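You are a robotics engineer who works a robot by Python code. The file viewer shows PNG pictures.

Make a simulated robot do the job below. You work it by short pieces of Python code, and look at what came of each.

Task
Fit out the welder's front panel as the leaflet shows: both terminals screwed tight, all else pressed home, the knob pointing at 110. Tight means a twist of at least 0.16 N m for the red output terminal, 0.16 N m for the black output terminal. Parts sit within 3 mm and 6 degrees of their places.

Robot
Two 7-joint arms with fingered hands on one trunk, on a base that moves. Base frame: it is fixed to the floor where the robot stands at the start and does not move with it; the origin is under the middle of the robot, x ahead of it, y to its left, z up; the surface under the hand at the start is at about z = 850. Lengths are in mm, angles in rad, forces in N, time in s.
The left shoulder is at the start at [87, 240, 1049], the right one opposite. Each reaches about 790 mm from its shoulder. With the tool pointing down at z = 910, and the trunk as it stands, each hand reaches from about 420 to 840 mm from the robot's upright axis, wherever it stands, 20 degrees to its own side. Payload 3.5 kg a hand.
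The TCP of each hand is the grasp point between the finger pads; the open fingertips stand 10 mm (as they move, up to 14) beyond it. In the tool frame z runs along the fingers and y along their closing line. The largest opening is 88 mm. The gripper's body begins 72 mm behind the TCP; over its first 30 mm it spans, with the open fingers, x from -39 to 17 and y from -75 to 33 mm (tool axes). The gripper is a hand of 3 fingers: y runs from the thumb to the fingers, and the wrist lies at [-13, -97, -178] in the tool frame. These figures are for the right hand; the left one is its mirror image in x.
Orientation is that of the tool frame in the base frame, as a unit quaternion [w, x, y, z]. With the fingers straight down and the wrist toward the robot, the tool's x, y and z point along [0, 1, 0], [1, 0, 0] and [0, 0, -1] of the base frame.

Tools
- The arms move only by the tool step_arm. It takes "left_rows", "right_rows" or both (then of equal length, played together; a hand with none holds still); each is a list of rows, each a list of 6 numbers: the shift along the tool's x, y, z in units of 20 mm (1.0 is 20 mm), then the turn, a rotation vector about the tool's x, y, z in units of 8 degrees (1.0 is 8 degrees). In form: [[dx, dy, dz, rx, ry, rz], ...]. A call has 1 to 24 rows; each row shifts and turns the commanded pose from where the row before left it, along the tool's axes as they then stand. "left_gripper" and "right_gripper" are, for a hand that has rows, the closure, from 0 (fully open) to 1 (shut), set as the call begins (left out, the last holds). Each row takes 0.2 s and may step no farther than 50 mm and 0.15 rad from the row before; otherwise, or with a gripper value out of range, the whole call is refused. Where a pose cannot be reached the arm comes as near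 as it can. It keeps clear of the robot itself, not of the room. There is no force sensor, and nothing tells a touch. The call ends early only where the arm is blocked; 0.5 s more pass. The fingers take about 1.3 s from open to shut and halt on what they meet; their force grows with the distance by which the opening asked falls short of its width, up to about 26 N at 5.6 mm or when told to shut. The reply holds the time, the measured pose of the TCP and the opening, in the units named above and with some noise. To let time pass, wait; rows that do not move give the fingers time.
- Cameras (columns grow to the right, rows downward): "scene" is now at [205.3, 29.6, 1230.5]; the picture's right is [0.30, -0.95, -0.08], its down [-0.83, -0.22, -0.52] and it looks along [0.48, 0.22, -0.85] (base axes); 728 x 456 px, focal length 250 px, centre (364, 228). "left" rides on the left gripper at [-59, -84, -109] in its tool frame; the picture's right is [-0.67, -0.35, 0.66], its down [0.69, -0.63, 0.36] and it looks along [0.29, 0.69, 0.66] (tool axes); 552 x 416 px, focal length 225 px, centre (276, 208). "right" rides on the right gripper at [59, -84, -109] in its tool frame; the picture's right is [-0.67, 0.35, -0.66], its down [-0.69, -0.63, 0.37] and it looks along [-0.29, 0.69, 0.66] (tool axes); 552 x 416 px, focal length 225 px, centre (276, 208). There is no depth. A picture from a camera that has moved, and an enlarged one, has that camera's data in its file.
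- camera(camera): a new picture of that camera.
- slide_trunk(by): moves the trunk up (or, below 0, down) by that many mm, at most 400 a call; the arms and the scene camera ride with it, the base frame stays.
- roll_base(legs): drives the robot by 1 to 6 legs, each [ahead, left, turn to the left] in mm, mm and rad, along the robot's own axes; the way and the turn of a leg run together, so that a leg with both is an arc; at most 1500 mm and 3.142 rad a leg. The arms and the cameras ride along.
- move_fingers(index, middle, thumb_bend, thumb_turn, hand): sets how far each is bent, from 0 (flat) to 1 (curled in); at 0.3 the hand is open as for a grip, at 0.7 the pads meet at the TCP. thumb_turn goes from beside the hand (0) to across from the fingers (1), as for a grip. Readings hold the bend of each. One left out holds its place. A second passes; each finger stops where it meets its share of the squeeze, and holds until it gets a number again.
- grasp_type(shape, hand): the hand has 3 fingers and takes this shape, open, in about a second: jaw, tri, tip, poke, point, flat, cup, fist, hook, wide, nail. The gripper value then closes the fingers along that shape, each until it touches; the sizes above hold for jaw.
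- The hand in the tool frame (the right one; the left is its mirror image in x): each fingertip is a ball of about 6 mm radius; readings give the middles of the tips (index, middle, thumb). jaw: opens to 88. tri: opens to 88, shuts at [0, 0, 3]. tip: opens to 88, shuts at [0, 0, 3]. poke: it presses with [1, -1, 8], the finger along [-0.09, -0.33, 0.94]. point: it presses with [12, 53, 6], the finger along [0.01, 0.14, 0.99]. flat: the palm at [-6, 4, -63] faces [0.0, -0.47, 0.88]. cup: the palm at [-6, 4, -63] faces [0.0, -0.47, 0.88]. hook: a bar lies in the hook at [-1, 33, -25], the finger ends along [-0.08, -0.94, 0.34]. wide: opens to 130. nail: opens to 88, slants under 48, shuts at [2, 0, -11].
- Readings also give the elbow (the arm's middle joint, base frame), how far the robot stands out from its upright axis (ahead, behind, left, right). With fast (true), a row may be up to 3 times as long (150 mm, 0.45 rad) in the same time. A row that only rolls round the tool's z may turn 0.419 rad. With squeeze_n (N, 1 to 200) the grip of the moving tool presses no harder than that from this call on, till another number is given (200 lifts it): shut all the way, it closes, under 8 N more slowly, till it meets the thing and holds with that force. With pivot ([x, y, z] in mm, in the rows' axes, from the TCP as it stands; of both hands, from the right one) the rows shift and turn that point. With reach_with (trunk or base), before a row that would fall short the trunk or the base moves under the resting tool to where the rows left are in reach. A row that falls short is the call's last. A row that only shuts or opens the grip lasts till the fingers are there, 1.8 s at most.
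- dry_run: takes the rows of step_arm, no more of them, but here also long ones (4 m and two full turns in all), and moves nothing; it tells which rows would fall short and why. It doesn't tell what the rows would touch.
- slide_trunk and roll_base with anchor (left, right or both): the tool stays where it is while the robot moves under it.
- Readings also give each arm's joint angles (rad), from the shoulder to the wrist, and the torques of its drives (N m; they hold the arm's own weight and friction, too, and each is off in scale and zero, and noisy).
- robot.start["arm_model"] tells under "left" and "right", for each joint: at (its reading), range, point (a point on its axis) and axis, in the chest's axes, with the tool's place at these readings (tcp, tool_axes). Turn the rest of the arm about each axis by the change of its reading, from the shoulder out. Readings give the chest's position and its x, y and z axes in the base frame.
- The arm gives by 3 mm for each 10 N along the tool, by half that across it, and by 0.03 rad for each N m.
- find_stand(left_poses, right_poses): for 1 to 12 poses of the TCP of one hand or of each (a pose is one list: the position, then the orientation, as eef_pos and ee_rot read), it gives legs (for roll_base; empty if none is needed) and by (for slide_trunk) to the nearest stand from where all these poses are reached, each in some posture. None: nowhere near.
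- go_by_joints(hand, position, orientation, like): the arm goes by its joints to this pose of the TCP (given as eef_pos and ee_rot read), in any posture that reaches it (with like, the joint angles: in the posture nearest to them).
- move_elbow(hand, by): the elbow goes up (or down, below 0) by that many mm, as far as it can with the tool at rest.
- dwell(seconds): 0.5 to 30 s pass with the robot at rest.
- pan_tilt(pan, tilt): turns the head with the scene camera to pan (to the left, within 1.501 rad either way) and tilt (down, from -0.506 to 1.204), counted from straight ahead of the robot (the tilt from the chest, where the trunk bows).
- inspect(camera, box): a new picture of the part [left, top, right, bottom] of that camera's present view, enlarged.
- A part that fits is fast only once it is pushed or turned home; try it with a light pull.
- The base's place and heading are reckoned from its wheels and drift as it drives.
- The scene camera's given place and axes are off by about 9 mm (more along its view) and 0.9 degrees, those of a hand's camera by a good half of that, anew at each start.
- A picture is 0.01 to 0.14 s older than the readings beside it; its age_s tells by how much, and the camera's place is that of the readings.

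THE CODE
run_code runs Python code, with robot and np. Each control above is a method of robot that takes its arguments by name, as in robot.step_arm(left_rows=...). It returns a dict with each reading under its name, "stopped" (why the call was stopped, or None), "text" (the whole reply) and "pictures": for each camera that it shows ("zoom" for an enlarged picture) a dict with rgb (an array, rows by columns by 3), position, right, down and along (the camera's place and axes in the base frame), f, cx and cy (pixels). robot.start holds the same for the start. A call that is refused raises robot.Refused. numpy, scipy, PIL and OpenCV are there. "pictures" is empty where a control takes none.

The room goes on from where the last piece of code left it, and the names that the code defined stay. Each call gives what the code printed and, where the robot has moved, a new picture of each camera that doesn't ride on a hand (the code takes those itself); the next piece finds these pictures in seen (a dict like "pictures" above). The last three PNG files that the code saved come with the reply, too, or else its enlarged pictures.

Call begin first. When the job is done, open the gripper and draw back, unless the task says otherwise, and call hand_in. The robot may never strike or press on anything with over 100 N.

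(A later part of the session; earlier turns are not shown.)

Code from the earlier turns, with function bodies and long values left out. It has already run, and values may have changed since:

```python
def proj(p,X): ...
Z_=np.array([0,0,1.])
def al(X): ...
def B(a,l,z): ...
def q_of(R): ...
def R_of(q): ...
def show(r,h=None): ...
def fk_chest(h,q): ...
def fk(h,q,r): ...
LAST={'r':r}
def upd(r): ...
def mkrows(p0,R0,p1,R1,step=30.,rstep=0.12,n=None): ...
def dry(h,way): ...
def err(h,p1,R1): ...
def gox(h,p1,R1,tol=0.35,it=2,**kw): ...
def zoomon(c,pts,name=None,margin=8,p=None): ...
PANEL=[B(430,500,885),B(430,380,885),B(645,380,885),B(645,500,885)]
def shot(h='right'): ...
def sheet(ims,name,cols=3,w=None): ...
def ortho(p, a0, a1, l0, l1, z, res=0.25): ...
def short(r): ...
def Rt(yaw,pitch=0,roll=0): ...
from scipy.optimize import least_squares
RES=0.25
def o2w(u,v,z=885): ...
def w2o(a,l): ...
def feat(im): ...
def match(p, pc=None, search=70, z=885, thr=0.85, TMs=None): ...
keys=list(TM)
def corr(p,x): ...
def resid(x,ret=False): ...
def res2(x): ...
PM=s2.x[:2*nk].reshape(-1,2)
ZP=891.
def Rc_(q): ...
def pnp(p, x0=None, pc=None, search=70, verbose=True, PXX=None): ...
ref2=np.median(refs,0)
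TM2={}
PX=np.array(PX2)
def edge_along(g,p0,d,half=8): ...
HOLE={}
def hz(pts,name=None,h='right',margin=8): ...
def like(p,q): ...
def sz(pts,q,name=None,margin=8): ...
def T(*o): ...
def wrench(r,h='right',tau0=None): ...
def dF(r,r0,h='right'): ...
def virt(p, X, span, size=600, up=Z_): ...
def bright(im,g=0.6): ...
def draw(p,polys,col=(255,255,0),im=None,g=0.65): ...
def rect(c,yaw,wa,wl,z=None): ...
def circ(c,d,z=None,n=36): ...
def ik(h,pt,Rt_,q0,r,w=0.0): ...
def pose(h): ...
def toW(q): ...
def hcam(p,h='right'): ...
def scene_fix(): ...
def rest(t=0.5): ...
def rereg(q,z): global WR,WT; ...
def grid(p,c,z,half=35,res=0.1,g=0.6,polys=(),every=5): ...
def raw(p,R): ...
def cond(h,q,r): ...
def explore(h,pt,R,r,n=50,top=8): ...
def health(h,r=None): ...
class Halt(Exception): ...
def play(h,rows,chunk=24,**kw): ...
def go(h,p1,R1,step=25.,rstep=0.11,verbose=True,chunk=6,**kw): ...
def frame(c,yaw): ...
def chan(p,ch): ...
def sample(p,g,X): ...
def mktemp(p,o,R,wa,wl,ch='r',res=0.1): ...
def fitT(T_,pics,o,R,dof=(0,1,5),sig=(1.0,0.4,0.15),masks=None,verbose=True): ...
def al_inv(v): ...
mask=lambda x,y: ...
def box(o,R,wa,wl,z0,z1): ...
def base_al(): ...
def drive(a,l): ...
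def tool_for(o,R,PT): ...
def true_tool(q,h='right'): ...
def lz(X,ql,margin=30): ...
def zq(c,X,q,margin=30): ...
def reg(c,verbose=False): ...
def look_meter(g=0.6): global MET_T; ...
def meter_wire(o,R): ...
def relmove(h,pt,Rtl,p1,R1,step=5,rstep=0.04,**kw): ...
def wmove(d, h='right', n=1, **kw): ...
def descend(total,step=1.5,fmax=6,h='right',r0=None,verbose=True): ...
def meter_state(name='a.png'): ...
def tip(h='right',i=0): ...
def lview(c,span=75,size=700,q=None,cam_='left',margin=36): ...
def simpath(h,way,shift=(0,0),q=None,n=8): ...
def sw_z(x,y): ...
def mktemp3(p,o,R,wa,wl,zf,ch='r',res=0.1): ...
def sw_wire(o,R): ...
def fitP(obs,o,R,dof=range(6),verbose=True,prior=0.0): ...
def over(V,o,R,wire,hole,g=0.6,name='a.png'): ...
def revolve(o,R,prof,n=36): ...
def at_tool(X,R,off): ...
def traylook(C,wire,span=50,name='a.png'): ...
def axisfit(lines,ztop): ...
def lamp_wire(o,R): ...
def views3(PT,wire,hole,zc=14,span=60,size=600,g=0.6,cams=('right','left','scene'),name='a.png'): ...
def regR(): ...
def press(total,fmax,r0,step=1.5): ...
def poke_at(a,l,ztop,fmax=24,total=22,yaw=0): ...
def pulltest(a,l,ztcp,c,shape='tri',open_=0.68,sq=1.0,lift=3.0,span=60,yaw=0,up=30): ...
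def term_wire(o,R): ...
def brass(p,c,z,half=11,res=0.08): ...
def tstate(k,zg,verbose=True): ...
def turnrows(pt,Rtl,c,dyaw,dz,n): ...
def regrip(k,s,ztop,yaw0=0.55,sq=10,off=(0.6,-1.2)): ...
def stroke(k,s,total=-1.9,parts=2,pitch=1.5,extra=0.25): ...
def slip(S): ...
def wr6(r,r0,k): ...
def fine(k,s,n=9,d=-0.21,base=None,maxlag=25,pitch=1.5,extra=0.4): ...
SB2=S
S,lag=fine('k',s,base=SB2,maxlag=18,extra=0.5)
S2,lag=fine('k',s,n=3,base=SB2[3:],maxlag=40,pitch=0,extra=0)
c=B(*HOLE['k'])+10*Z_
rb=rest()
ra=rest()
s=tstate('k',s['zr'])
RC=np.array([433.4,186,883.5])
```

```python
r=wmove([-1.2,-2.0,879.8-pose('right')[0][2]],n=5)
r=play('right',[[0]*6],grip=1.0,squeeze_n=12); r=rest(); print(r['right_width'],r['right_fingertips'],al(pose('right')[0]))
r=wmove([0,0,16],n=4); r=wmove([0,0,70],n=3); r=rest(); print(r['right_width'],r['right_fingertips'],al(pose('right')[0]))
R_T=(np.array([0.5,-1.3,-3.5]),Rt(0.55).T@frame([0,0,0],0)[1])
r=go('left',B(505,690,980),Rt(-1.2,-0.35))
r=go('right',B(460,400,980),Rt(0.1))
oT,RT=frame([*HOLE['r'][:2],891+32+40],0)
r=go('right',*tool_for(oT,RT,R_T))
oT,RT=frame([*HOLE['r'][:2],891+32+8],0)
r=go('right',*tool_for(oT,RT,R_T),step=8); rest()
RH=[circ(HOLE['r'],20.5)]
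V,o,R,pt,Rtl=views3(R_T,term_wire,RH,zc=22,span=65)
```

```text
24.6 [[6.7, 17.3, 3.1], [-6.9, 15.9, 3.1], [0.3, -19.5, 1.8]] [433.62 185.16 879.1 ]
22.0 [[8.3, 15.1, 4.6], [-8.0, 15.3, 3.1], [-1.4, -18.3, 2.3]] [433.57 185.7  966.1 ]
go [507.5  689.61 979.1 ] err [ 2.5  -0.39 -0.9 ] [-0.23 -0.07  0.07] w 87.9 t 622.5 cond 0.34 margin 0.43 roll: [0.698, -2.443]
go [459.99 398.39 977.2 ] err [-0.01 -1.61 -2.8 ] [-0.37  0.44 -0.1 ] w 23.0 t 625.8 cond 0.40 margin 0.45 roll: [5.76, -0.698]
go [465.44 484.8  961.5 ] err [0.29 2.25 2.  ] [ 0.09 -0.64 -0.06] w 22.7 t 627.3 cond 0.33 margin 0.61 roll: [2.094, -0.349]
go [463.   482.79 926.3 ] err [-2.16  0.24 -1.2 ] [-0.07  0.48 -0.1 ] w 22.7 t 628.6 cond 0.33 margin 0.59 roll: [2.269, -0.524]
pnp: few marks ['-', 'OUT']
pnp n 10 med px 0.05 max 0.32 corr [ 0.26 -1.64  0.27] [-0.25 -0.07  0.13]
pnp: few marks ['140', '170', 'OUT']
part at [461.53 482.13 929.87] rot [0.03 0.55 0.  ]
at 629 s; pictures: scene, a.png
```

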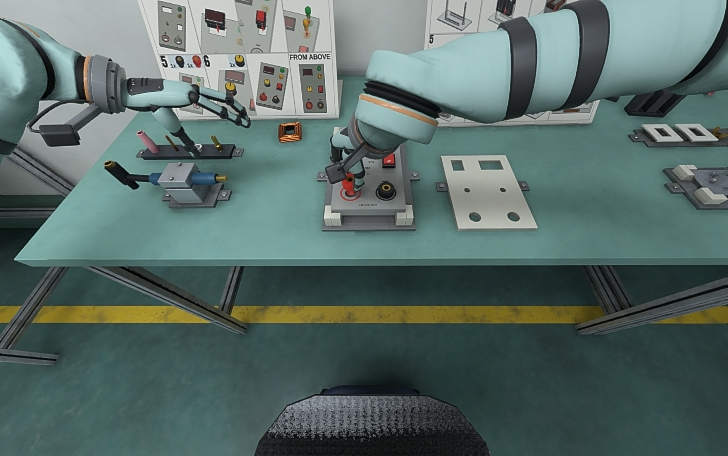

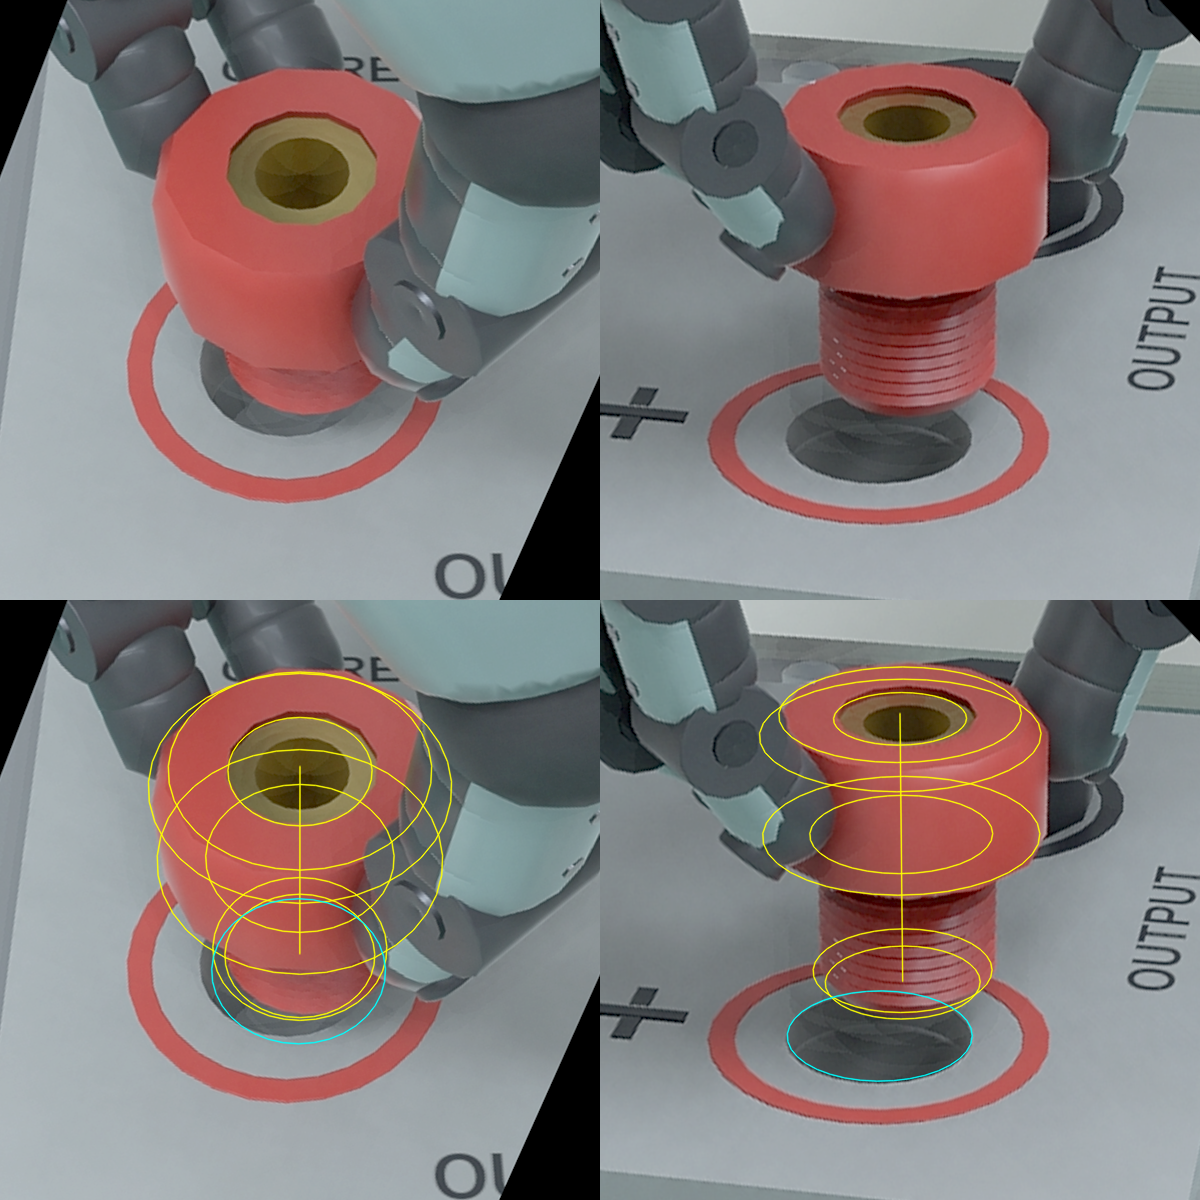

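```python
def addmark(name,a,l,w,h):
    global PX,PM
    uu,vv=w2o(a,l); uu=int(round(uu)); vv=int(round(vv)); w=int(w/RES/2); h=int(h/RES/2)
    t=feat(ref2)[vv-h:vv+h+1,uu-w:uu+w+1].copy(); TM2[name]=(t,np.ones_like(t),uu,vv); keys.append(name)
    PX=np.vstack([PX,o2w(uu,vv,ZP)]); PM=np.vstack([PM,[a,l]])
addmark('OU',436,460,17,9); addmark('UT',436,440,17,9); addmark('CU',511.5,485,17,8); addmark('TA',511.5,456,17,8)
def pnp(p,x0=None,pc=None,search=70,verbose=True,PXX=None):
    q=p
    for it in range(2):
        o=match(p,q,search=search if it==0 else 12,z=ZP,thr=0.8 if it==0 else 0.88,TMs=TM2)
        if len(o)<2: print('pnp: few marks',list(o)); return None
        idx=[keys.index(k) for k in o]; U=np.array(list(o.values()))
        wp,wr=(0.01,3) if len(o)>6 else (0.12,80)
        f=lambda x: np.r_[(proj(corr(p,x),PX[idx])-U).ravel(),x[:3]*wp,x[3:]*wr]
        s=least_squares(f,np.zeros(6),loss='soft_l1' if it==0 else 'cauchy',f_scale=0.3,x_scale=[1,1,1,.005,.005,.005]); q=corr(p,s.x)
    if verbose: print('pnp n',len(o),'med px %.2f max %.2f'%(np.median(abs(s.fun[:-6])),abs(s.fun[:-6]).max()),'corr',s.x[:3],np.degrees(s.x[3:]))
    return q
q=reg('right',True)
V,o,R,pt,Rtl=views3(R_T,term_wire,RH,zc=22,span=65)
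```

```text
pnp n 4 med px 0.02 max 0.05 corr [-0.28  1.42 -0.98] [ 0.03 -0.01 -0.08]
pnp n 12 med px 0.03 max 0.31 corr [ 0.28 -1.63  0.16] [-0.25 -0.08  0.14]
pnp n 4 med px 0.01 max 0.04 corr [ 0.19  0.94 -0.62] [ 0.   -0.04 -0.1 ]
part at [460.41 480.87 929.85] rot [-0.01  0.53  0.08]
at 629 s; pictures: a.png
```

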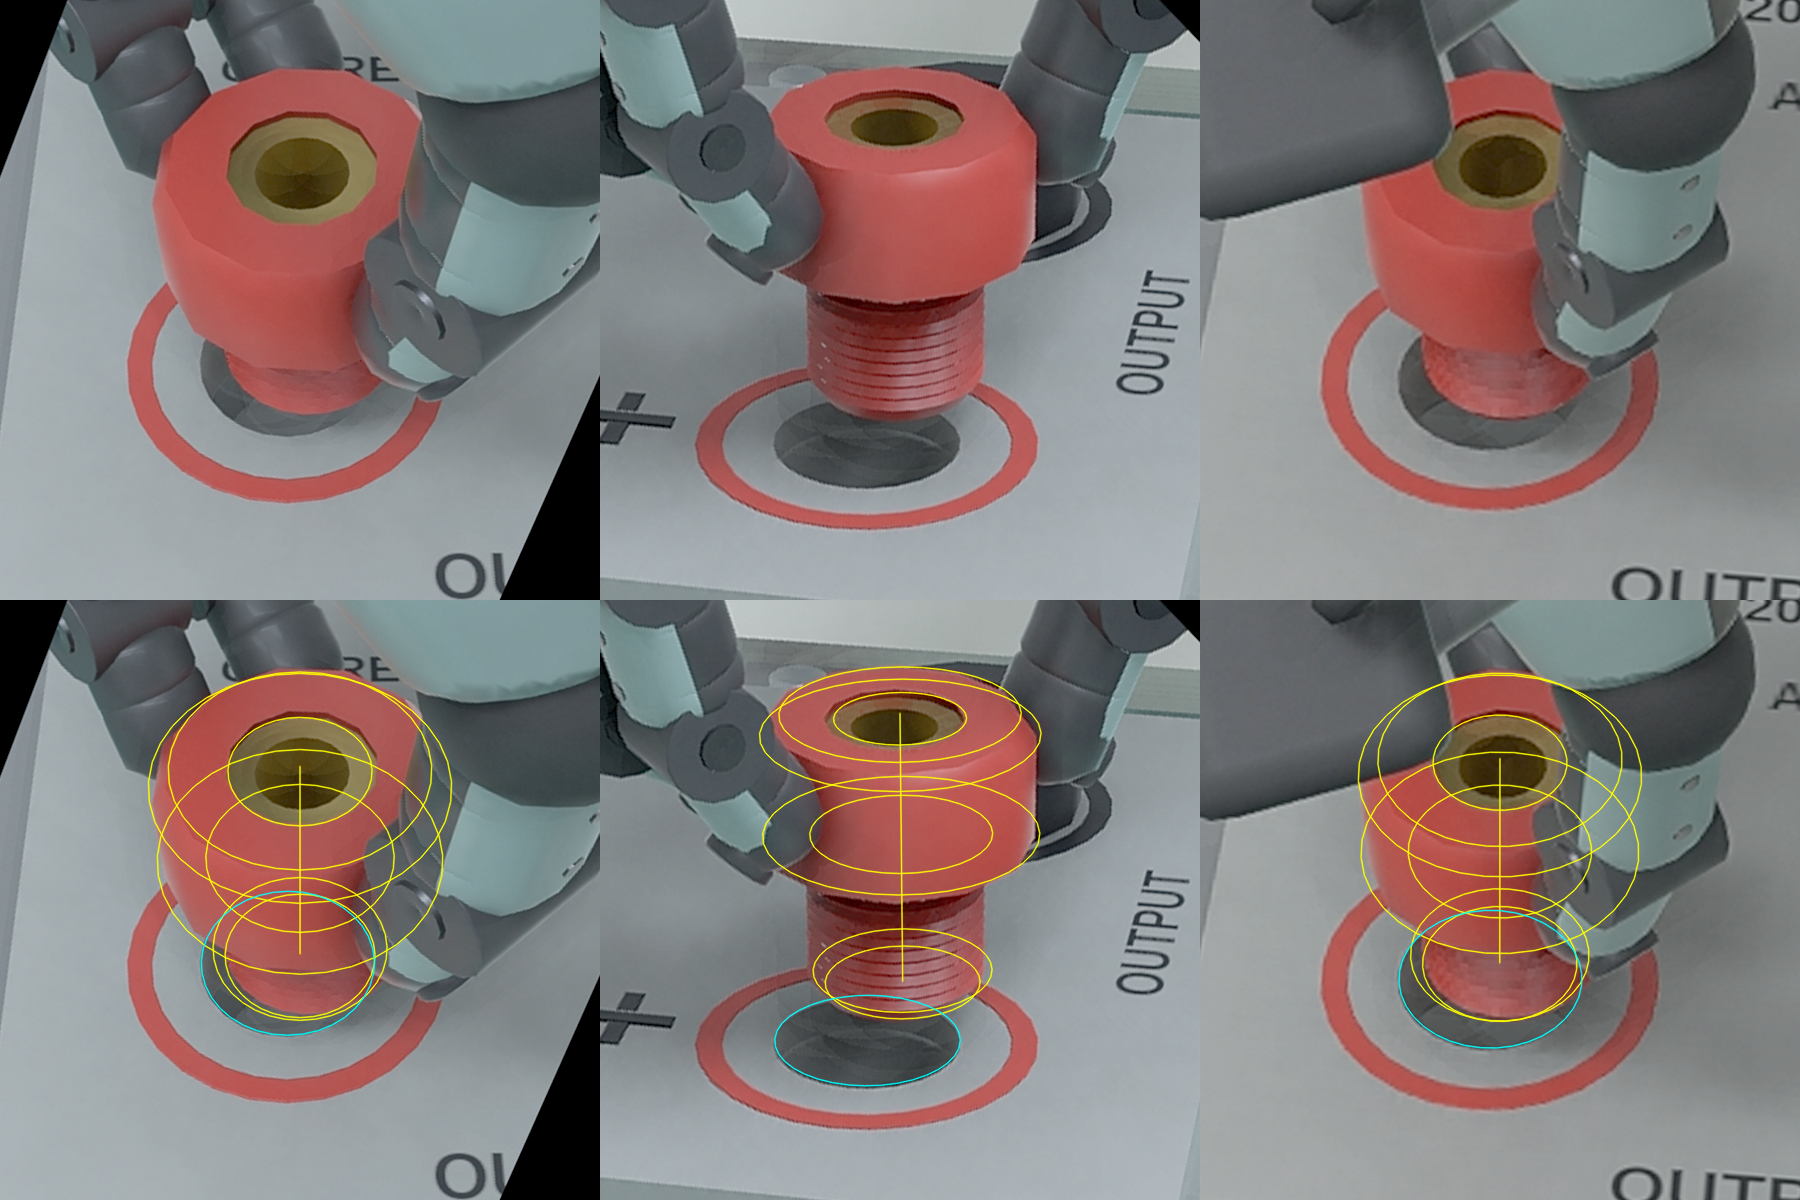

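```python
X,res=T((V['left'],294,123),(V['scene'],303,165),(V['right'],302,172)); print(X,res)
o,R=axisfit([(V['left'],(294,123),(295.5,360)),(V['scene'],(303,165),(308,380)),(V['right'],(302,172),(308,380))],X[2]+0.6)
R_T=(Rtl.T@(o-pt),Rtl.T@R); print(R_T[0])
oT,RT=frame([*HOLE['r'][:2],891+32+1.5],0)
r=relmove('right',pt,Rtl,*tool_for(oT,RT,R_T)); r=rest(); print(r['right_width'],r['right_fingertips'])
V,o,R,pt,Rtl=views3(R_T,term_wire,RH,zc=22,span=65)
```

```text
[460.98 480.62 928.41] [0.18 0.11 0.08]
top [461.1  480.66 929.01] 30 below [461.05 480.11 899.01] lean deg [0.09 1.06]
[-0.04 -0.81 -2.67]
21.6 [[8.8, 16.4, 4.5], [-7.2, 16.3, 3.0], [-0.1, -18.9, 1.5]]
pnp n 13 med px 0.03 max 0.39 corr [ 0.25 -1.63  0.16] [-0.25 -0.07  0.14]
pnp n 4 med px 0.02 max 0.05 corr [ 0.18  0.97 -0.7 ] [ 0.01 -0.04 -0.09]
part at [464.28 482.91 924.77] rot [-0.32 -0.05 -0.03]
at 630 s; pictures: scene, a.png
```

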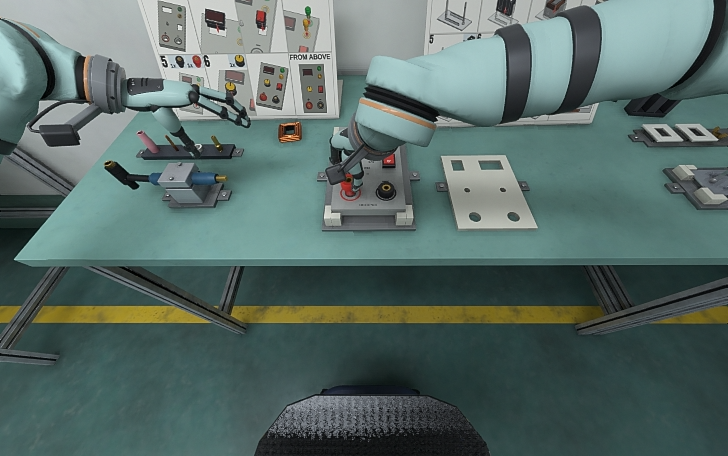

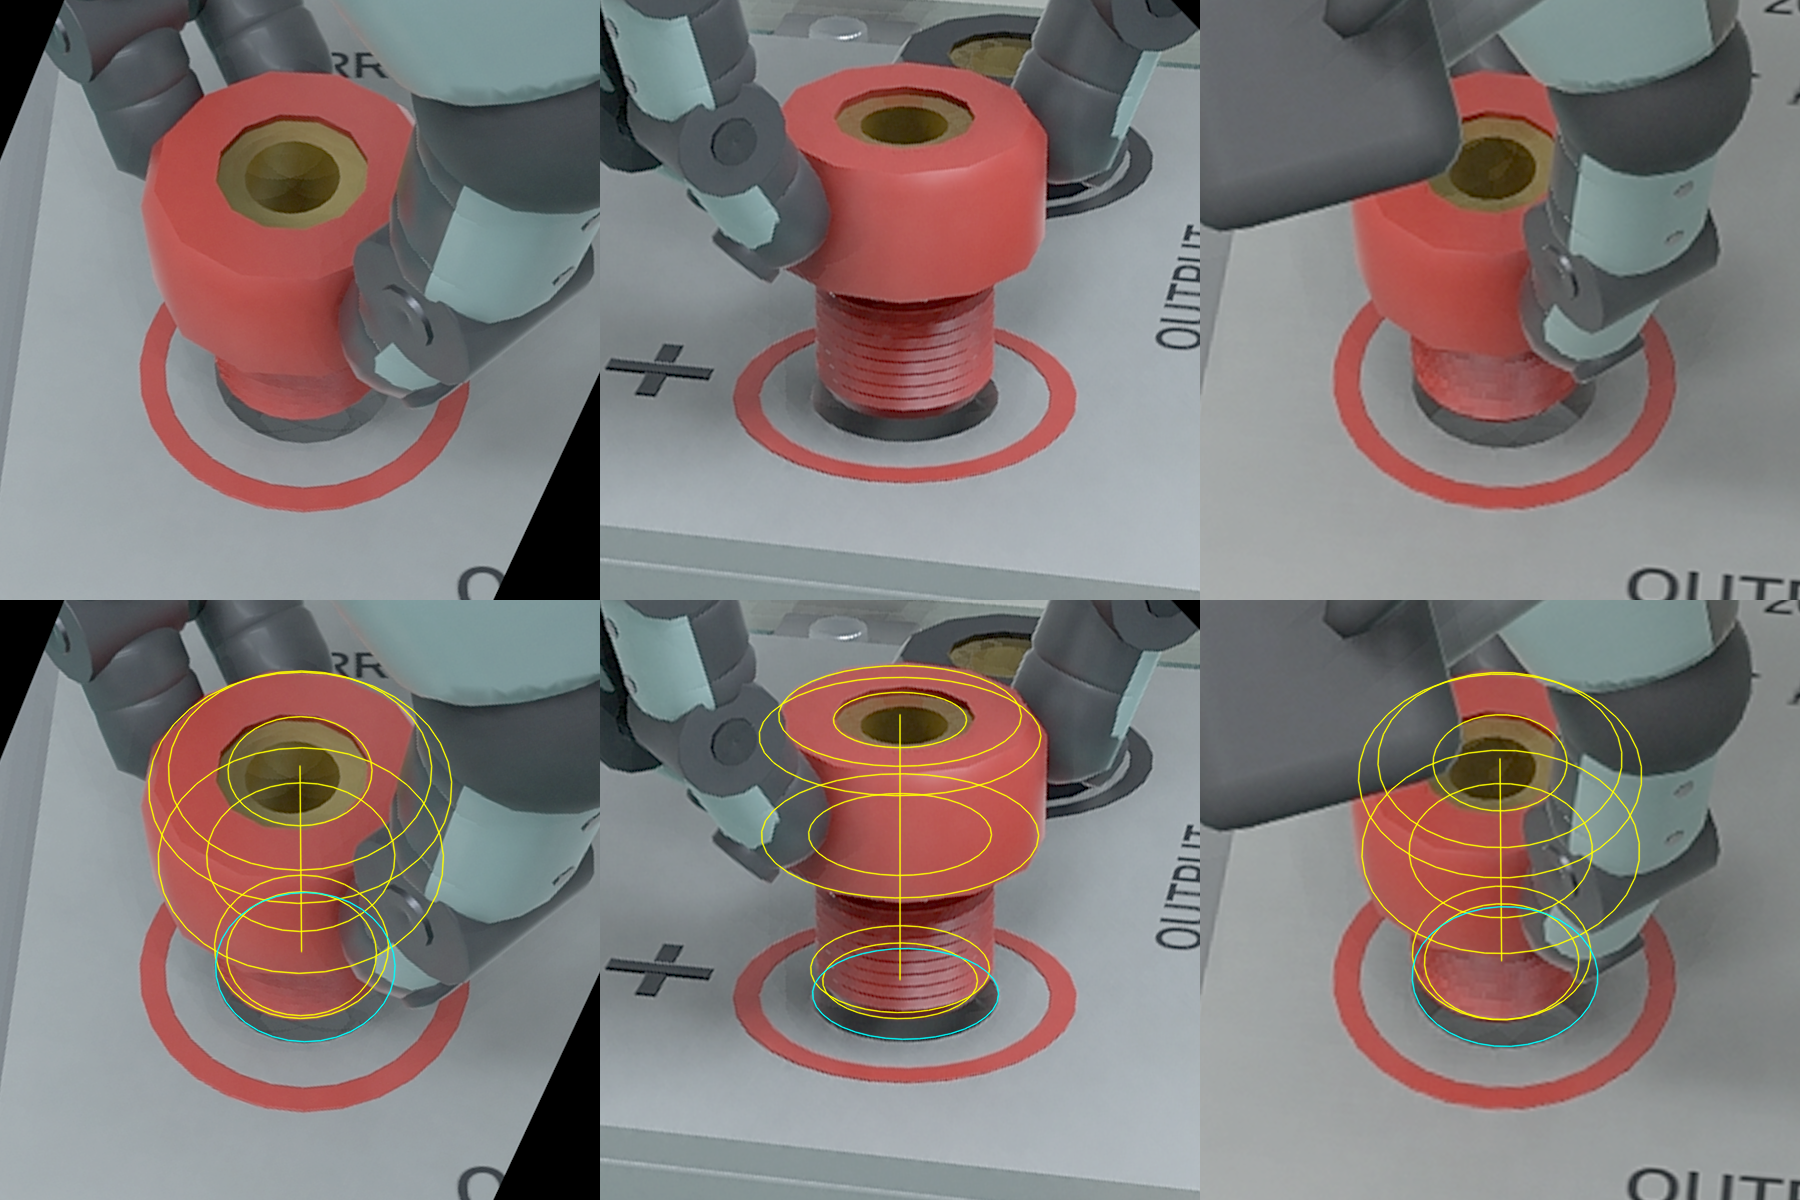

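```python
r=go('left',B(515,740,995),Rt(-1.2,-0.35)); rest()
pt2,Rtl2=true_tool(regR()); d=al(pt-pt2); print('sway',d)
r=wmove([d[0],d[1]-0.8,-0.5])
r,r0=descend(18,r0=r,fmax=3.5)
rest(); s=tstate('r',909)
c=B(*HOLE['r'])+10*Z_
sheet([bright(virt(s['pr'],c,50,500)['rgb']),bright(virt(s['pl'],c,50,500)['rgb'])],'a.png',cols=2)
```

```text
go [514.73 740.99 994.7 ] err [-0.27  0.99 -0.3 ] [-0.23 -0.07  0.07] w 87.9 t 631.5 cond 0.31 margin 0.28 roll: [0.524, -2.618]
sway [ 0.04 -0.03 -0.07]
d 1.5 moved 2.7 [468.12 482.16 919.3 ] F [-0.37 -0.64  0.59] w 21.6
d 3.0 moved 3.6 [467.5  481.82 918.4 ] F [ 0.31  0.1  -0.17] w 21.6
d 4.5 moved 4.6 [469.22 483.1  917.4 ] F [0.22 0.02 0.01] w 21.6
d 6.0 moved 7.1 [468.03 481.46 914.9 ] F [-0.07 -0.04  0.1 ] w 21.6
d 7.5 moved 7.8 [467.85 482.66 914.2 ] F [-0.05  0.2  -0.37] w 21.6
d 9.0 moved 9.0 [467.62 484.07 913.  ] F [-0.94 -0.78  0.94] w 21.6
d 10.5 moved 11.1 [467.74 483.   910.9 ] F [-0.4  -0.09  0.05] w 21.6
d 12.0 moved 12.3 [467.38 483.2  909.7 ] F [-0.81 -0.55  0.69] w 21.6
d 13.5 moved 14.6 [467.22 481.9  907.4 ] F [ 0.12 -0.49 -0.13] w 21.8
d 15.0 moved 15.9 [466.9  482.61 906.1 ] F [-0.72 -1.44  1.67] w 21.8
d 16.5 moved 16.3 [466.9  482.61 905.7 ] F [0.79 0.5  2.31] w 21.9
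d 18.0 moved 16.8 [468.74 483.23 905.2 ] F [0.24 0.07 5.17] w 22.2
yaw 31.7 part ang 9.2 (amp 0.07, r 7.0) rel 7.5 | brass z right 908.87 left 908.59 (r 5.4)| tcp [465.35 482.81 905.7 ] axis in tool [ 0.38 -1.61]
at 639 s; pictures: scene, a.png
```

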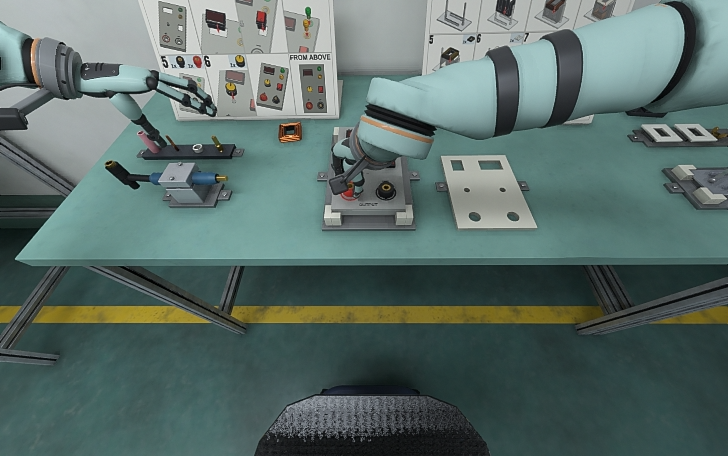

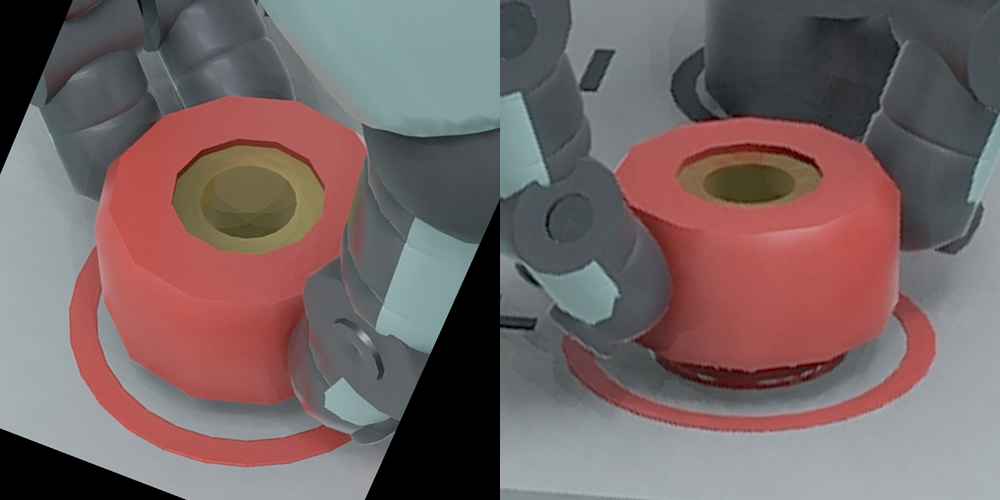

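```python
def slip(S):
    return [float(round(((b['ang']-b['yaw'])-(a['ang']-a['yaw'])+15)%30-15,1)) for a,b in zip(S,S[1:])]
S=stroke('r',s,total=-1.8,parts=3,extra=0); s=S[-1]; print('slip',slip(S),'%.2f %.2f'%health('right'))
c=B(*HOLE['r'])+10*Z_
sheet([bright(virt(x['pl'],c,50,500)['rgb']) for x in S[1:]]+[bright(virt(x['pr'],c,50,500)['rgb']) for x in S[1:]],'a.png')
```

```text
yaw -2.6 part ang 8.8 (amp 0.07, r 7.0) rel 11.4 | brass z right 908.76 left 908.36 (r 5.5)| tcp [465.03 482.7  905.55] axis in tool [-0.46 -1.23]
yaw -36.9 part ang 4.6 (amp 0.06, r 6.9) rel 11.5 | brass z right 908.44 left 908.32 (r 5.8)| tcp [464.87 481.36 904.9 ] axis in tool [ 0.09 -1.43]
yaw -71.1 part ang 1.9 (amp 0.06, r 6.9) rel 13.0 | brass z right 908.37 left 907.83 (r 1.6)| tcp [464.54 480.81 905.03] axis in tool [-0.24 -1.65]
slip [3.9, 0.1, 1.5] 0.32 0.68
at 645 s; pictures: scene, a.png
```

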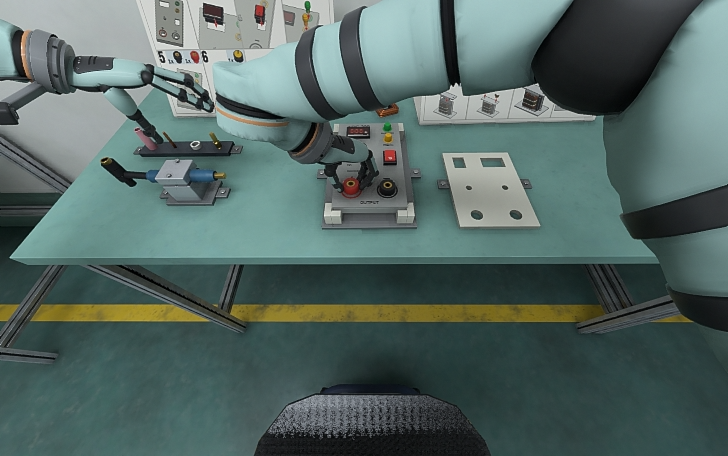

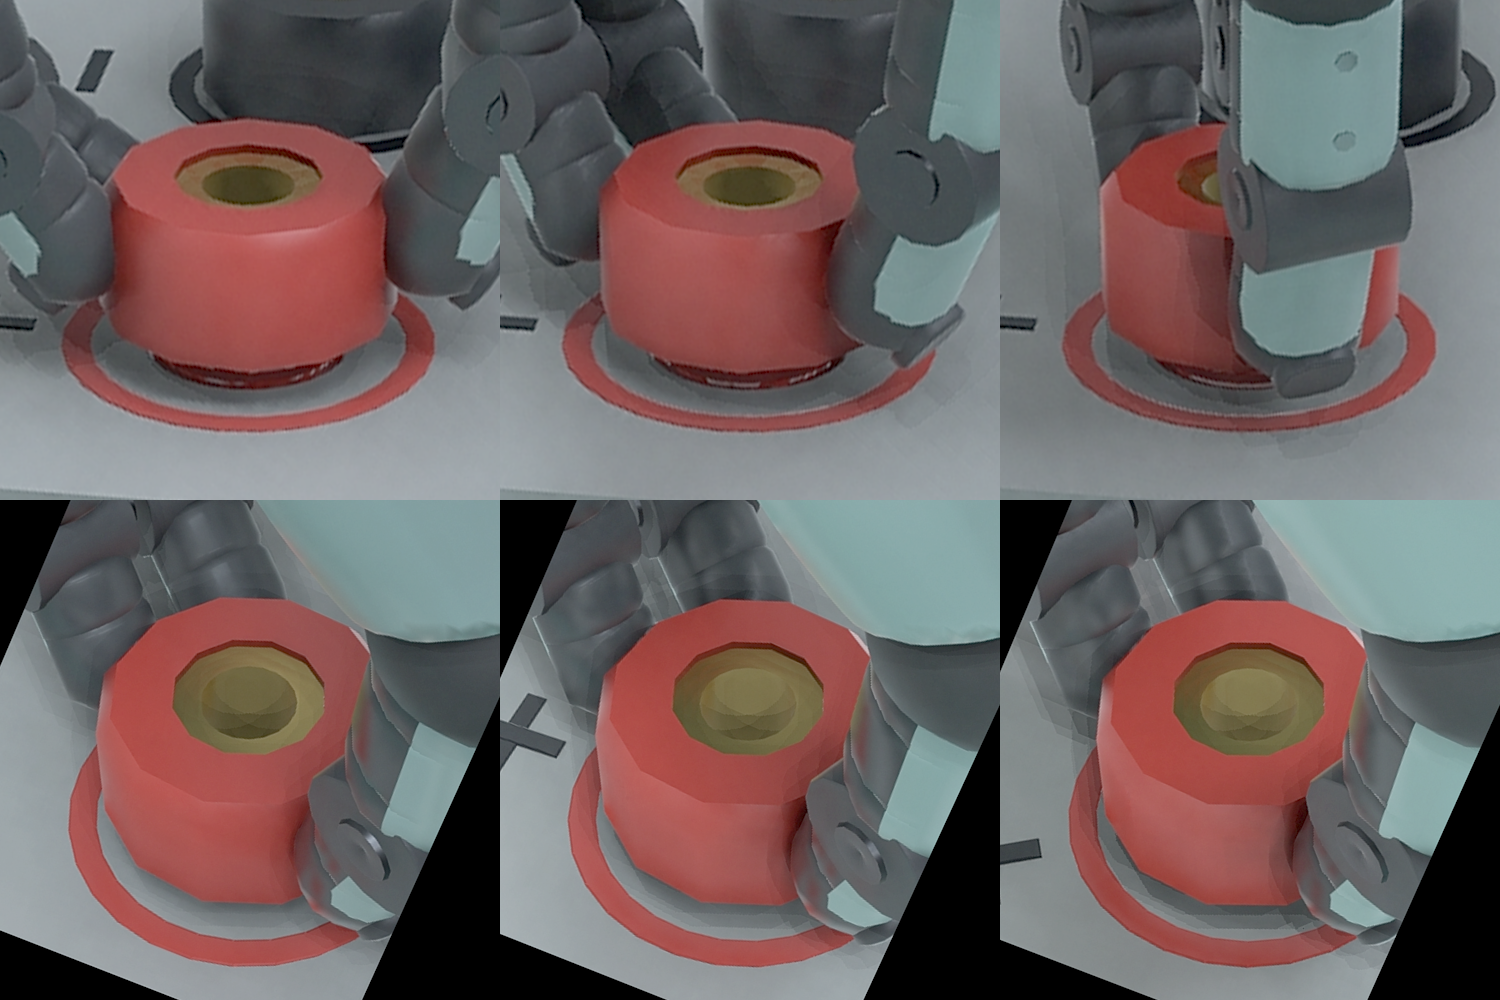

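```python
for j in range(7):
    r=regrip('r',s,s['zr']+0.6); print('grip w',r['right_width'],'%.2f %.2f'%health('right'))
    s=tstate('r',s['zr'],verbose=False); S=[s]
    for i in range(3):
        d=-0.6; r=play('right',turnrows(s['pt'],s['Rtl'],HOLE['r'],d,d/6.283*1.5-(0.4 if i==0 else 0),5)); r=rest()
        s=tstate('r',s['zr'],verbose=False); S.append(s)
    print('z',[round(float(x['zr']),2) for x in S],'slip',slip(S),'tcp',al(s['pt']))
    if sum(slip(S))>12 or s['zr']<905.3: break
c=B(*HOLE['r'])+10*Z_
sheet([bright(virt(x['pl'],c,50,500)['rgb']) for x in S[:3]],'a.png')
```

```text
pnp: few marks ['UT']
pnp: few marks ['UT']
grip w 24.2 0.32 0.58
z [908.58, 908.34, 908.02, 907.95] slip [4.0, 0.6, 2.0] tcp [465.38 481.76 904.01]
pnp: few marks ['UT']
grip w 22.6 0.32 0.57
z [908.07, 907.85, 907.6, 907.6] slip [-1.2, -0.4, -0.4] tcp [463.87 481.66 904.48]
pnp: few marks ['UT']
pnp: few marks ['UT']
grip w 20.7 0.32 0.58
z [907.65, 907.49, 907.24, 907.08] slip [3.9, -0.4, 0.4] tcp [466.61 480.77 901.8 ]
pnp: few marks ['UT']
grip w 21.7 0.32 0.57
z [907.17, 907.08, 906.79, 906.71] slip [0.3, 0.7, -1.8] tcp [463.48 481.02 902.17]
pnp: few marks ['UT']
grip w 24.7 0.32 0.56
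z [906.82, 906.65, 906.34, 906.29] slip [3.5, -2.3, 0.9] tcp [464.29 481.81 902.87]
pnp: few marks ['UT']
pnp: few marks ['UT']
grip w 22.6 0.32 0.57
z [906.45, 906.23, 905.94, 905.73] slip [2.4, 1.9, -3.2] tcp [466.8  480.38 901.96]
pnp: few marks ['UT']
grip w 21.6 0.32 0.57
z [906.05, 905.76, 905.51, 905.5] slip [0.5, 2.3, 0.6] tcp [463.54 481.55 901.84]
at 749 s; pictures: scene, a.png
```

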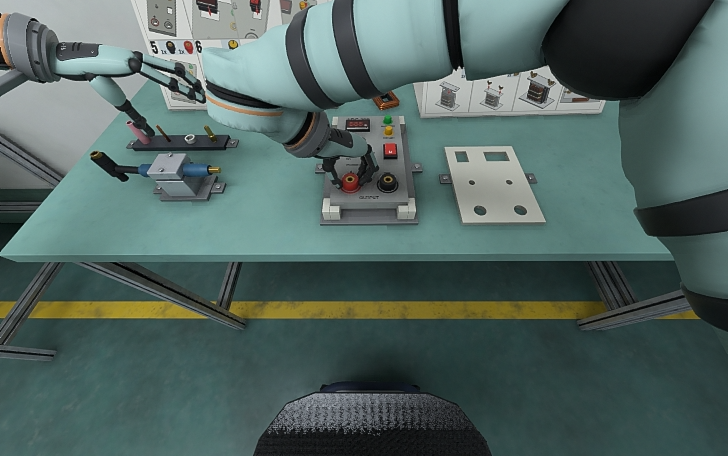

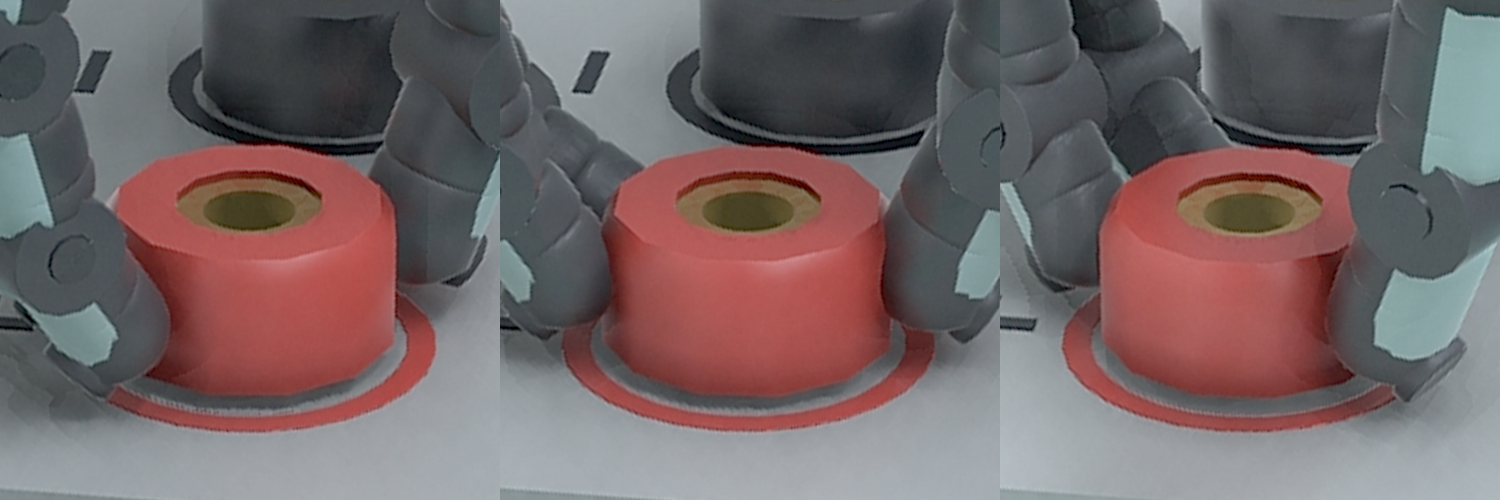

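```python
print(al(pose('left')[0]),LAST['r']['chest position'],LAST['r']['trunk travel left (down, up)'])
r=regrip('r',s,s['zr']+0.6); s=tstate('r',s['zr']); RB,lag=fine('r',s,n=8,d=-0.22); s=RB[-1]
if lag<15:
    r=regrip('r',s,s['zr']+0.6); s=tstate('r',s['zr']); S,lag=fine('r',s,n=8,d=-0.22,base=RB,maxlag=18); s=S[-1]
c=B(*HOLE['r'])+10*Z_
sheet([bright(virt(x['pl'],c,50,500)['rgb']) for x in S[:2]],'a.png')
```

```text
[515.57 739.92 994.  ] [-110.6, 434.7, 1047.5] [-129.0, 326.0]
pnp: few marks ['UT']
pnp: few marks ['UT']
yaw 31.4 part ang 13.7 (amp 0.07, r 7.0) rel 12.3 | brass z right 905.51 left 905.10 (r 5.3)| tcp [463.75 482.94 901.8 ] axis in tool [-0.56 -0.31]
yaw 18.8 part 2.9 lag 1.8 z 905.46/905.15 [-0.37, 0.14, -0.02] [ 7.6 -8.  -0.9] 
yaw 6.3 part -9.8 lag 1.6 z 905.33/905.13 [-0.32, 0.49, -0.07] [ 7.6 -8.  -0.9] 
yaw -6.6 part 8.5 lag 2.8 z 905.39/904.99 [-0.43, 0.13, 0.04] [ 7.6 -8.  -0.9] 
yaw -19.3 part -2.8 lag 4.2 z 905.27/905.05 [-0.29, 0.09, 0.03] [ 7.2 -8.  -0.8] 
yaw -31.6 part 14.0 lag 3.3 z 905.17/905.01 [-0.34, 0.48, 0.01] [ 7.2 -8.  -0.2] 
yaw -44.3 part 0.9 lag 3.0 z 905.04/904.86 [-0.11, 0.06, -0.02] [ 6.1 -8.  -0.2] 
yaw -57.0 part -11.6 lag 3.2 z 904.94/904.52 [-0.17, 0.45, 0.07] [ 6.1 -8.  -0.2] 
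yaw -69.4 part 5.7 lag 2.8 z 904.96/904.32 [-0.19, 0.19, 0.01] [ 6.1 -7.4 -0.2] 
pnp: few marks ['UT']
pnp: few marks ['UT']
yaw 31.7 part ang 5.5 (amp 0.07, r 7.0) rel 3.8 | brass z right 905.10 left 904.68 (r 5.3)| tcp [463.2  483.08 901.8 ] axis in tool [-0.97  0.08]
yaw 19.1 part -4.1 lag 3.0 z 905.01/904.79 [-0.08, 0.09, 0.02] [ 6.8 -8.1 -0.1] F [ 0.91 -0.84  2.07] M [-0.01 -0.    0.02]
yaw 6.4 part 14.8 lag 4.6 z 904.88/904.81 [-0.41, -0.04, 0.05] [ 7.6 -8.1 -0.1] F [ 0.15 -3.43  0.03] M [-0.01 -0.01  0.01]
yaw -5.8 part 2.3 lag 4.2 z 904.92/904.69 [-0.32, -0.1, 0.08] [ 7.4 -8.1 -0.5] F [ 0.92 -1.66  0.34] M [0.   0.   0.01]
yaw -18.4 part -10.0 lag 4.6 z 904.93/904.58 [-0.41, -0.03, 0.08] [ 7.4 -8.1 -0.5] F [-0.39 -0.77 -0.59] M [-0.01 -0.01  0.02]
yaw -31.0 part 7.7 lag 4.9 z 904.81/904.64 [-0.4, 0.01, 0.08] [ 7.4 -8.1 -0.5] F [ 0.1  -3.27  0.18] M [-0.   -0.    0.01]
yaw -43.5 part -4.4 lag 5.3 z 904.65/904.53 [-0.36, 0.03, 0.07] [ 7.4 -8.1 -0.5] F [-0.49 -0.43 -2.56] M [-0.01 -0.01  0.06]
yaw -56.2 part 13.4 lag 5.8 z 904.56/904.09 [-0.23, 0.14, 0.04] [ 7.4 -8.1 -0.5] F [ 0.54 -2.69 -2.24] M [-0.01 -0.01 -0.06]
yaw -68.8 part 0.5 lag 5.6 z 904.61/903.99 [-0.34, 0.13, 0.08] [ 7.4 -8.1 -1.6] F [-0.7  -0.52 -1.59] M [-0.02 -0.03  0.07]
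at 787 s; pictures: scene, a.png
```

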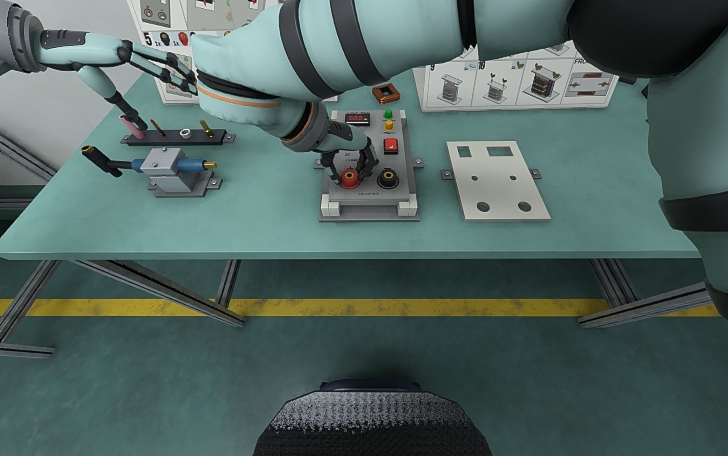

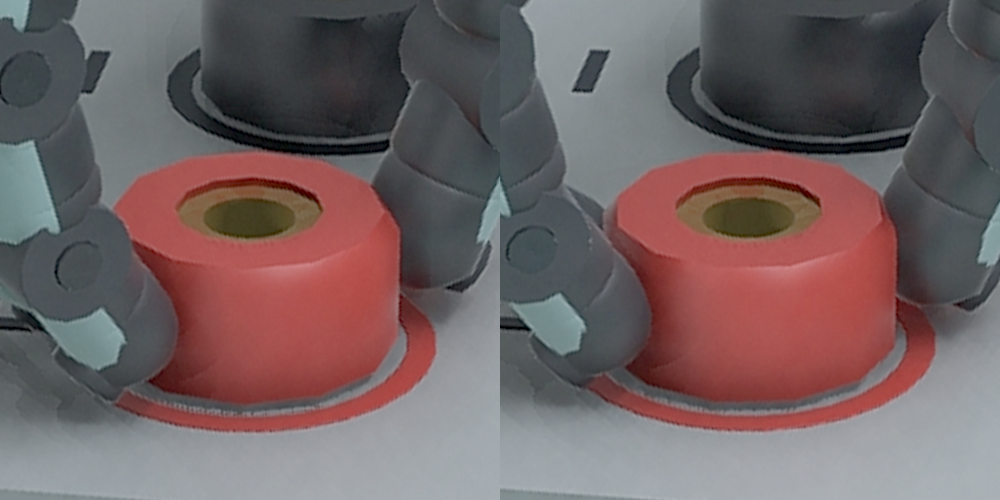

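```python
RB2=S
r=regrip('r',s,s['zr']+0.6); s=tstate('r',s['zr']); S,lag=fine('r',s,n=8,d=-0.22,base=RB2,maxlag=40,pitch=0.5); s=S[-1]
print(LAST['r']['chest position'],al(pose('left')[0]),'%.2f %.2f'%health('right'))
c=B(*HOLE['r'])+10*Z_
sheet([bright(virt(x['pl'],c,50,500)['rgb']) for x in (S[0],S[-1])]+[bright(virt(s['pr'],c,50,500)['rgb'])],'a.png')
```

```text
pnp: few marks ['UT']
yaw 31.4 part ang 0.4 (amp 0.07, r 7.0) rel 28.9 | brass z right 904.77 left 904.33 (r 5.4)| tcp [465.27 481.69 901.6 ] axis in tool [ 1.29 -0.95]
yaw 18.7 part -13.4 lag -1.1 z 904.75/904.26 [-0.18, -0.24, 0.08] [ 6.4 -7.   0.3] F [-0.16 -2.06 -0.28] M [ 0.   -0.   -0.01]
yaw 6.3 part 4.2 lag -1.0 z 904.62/904.36 [-0.23, -0.07, 0.04] [ 6.4 -7.   0.4] F [-0.12 -0.56  2.66] M [ 0.    0.01 -0.01]
yaw -6.2 part -6.0 lag 1.2 z 904.56/904.08 [-0.27, -0.06, 0.06] [ 7.6 -7.   0.4] F [-1.07  0.27  2.46] M [-0.    0.   -0.01]
yaw -18.8 part 10.0 lag -0.2 z 904.47/904.14 [-0.27, -0.15, 0.09] [ 7.6 -7.   1.4] F [-0.46 -0.69  2.79] M [-0.01 -0.   -0.  ]
yaw -31.3 part 2.1 lag 4.5 z 904.36/904.02 [-0.21, 0.2, 0.1] [ 7.6 -7.  -1.5] F [-0.61  1.2   2.84] M [0.   0.   0.06]
yaw -43.7 part -4.8 lag 9.9 z 904.23/904.06 [0.0, 0.5, 0.13] [ 7.8 -7.  -0.5] F [0.36 2.31 2.52] M [0.   0.01 0.15]
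yaw -56.4 part -9.2 lag 18.3 z 904.21/903.75 [0.17, 0.52, 0.21] [ 8.1 -7.  -0.5] F [0.62 0.91 2.74] M [0.   0.01 0.26]
yaw -68.8 part 14.5 lag 24.4 z 904.25/903.66 [0.47, 0.88, 0.22] [ 8.1 -7.  -0.5] F [3.08 1.33 2.66] M [0.02 0.03 0.31]
[-106.2, 437.2, 1036.6] [514.93 740.93 995.7 ] 0.32 0.60
at 805 s; pictures: scene, a.png
```

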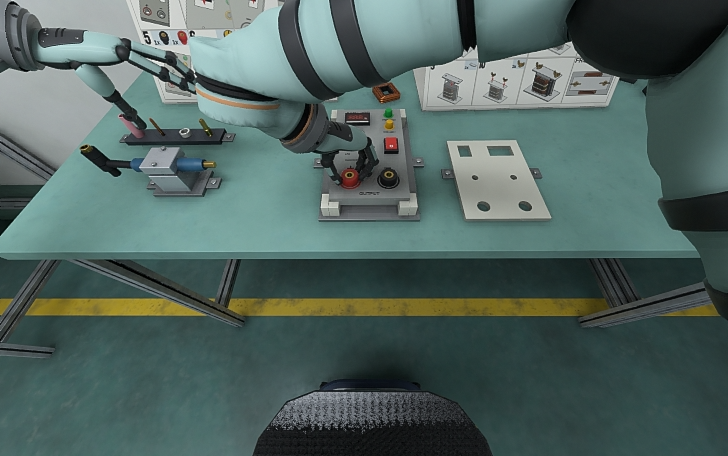

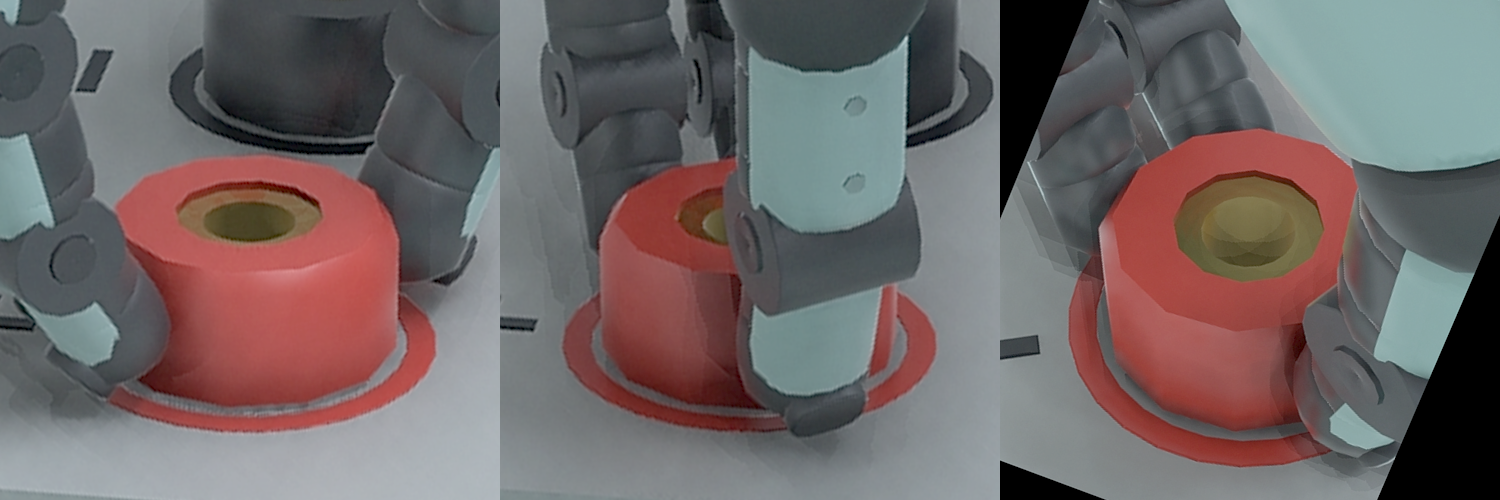

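```python
rb=rest(); r=play('right',[[0]*6],grip=0.52,squeeze_n=10); ra=rest(); print('load before release',*wr6(rb,ra,'r'))
s=tstate('r',s['zr']); RANG=s['ang']
r=wmove([0,0,70],n=4)
r=go('right',B(470,400,1010),Rt(-0.3)); rest()
qs=reg('scene',True); p=sz(PANEL,qs,'a.png',margin=25)
c=B(*HOLE['n'],898)
sheet([bright(lview(c,36,600,margin=18)['rgb']),bright(lview(c,36,600,cam_='right',margin=25)['rgb']),bright(lview(c,36,600,cam_='scene',margin=18)['rgb'])],'b.png')
```

```text
load before release [2.56 1.59 1.03] [0.01 0.02 0.36]
yaw -69.3 part ang -14.9 (amp 0.06, r 6.9) rel 24.4 | brass z right 904.28 left 903.92 (r 3.0)| tcp [464.01 481.52 900.48] axis in tool [ 0.06 -0.81]
go [ 469.39  401.12 1009.4 ] err [-0.61  1.12 -0.6 ] [0.3  0.16 0.01] w 41.4 t 811.3 cond 0.42 margin 0.52 roll: [4.887, -1.047]
pnp n 14 med px 0.01 max 0.08 corr [-1.25  0.22 -0.18] [-0.   -0.    0.08]
at 812 s; pictures: scene, a.png, b.png
```

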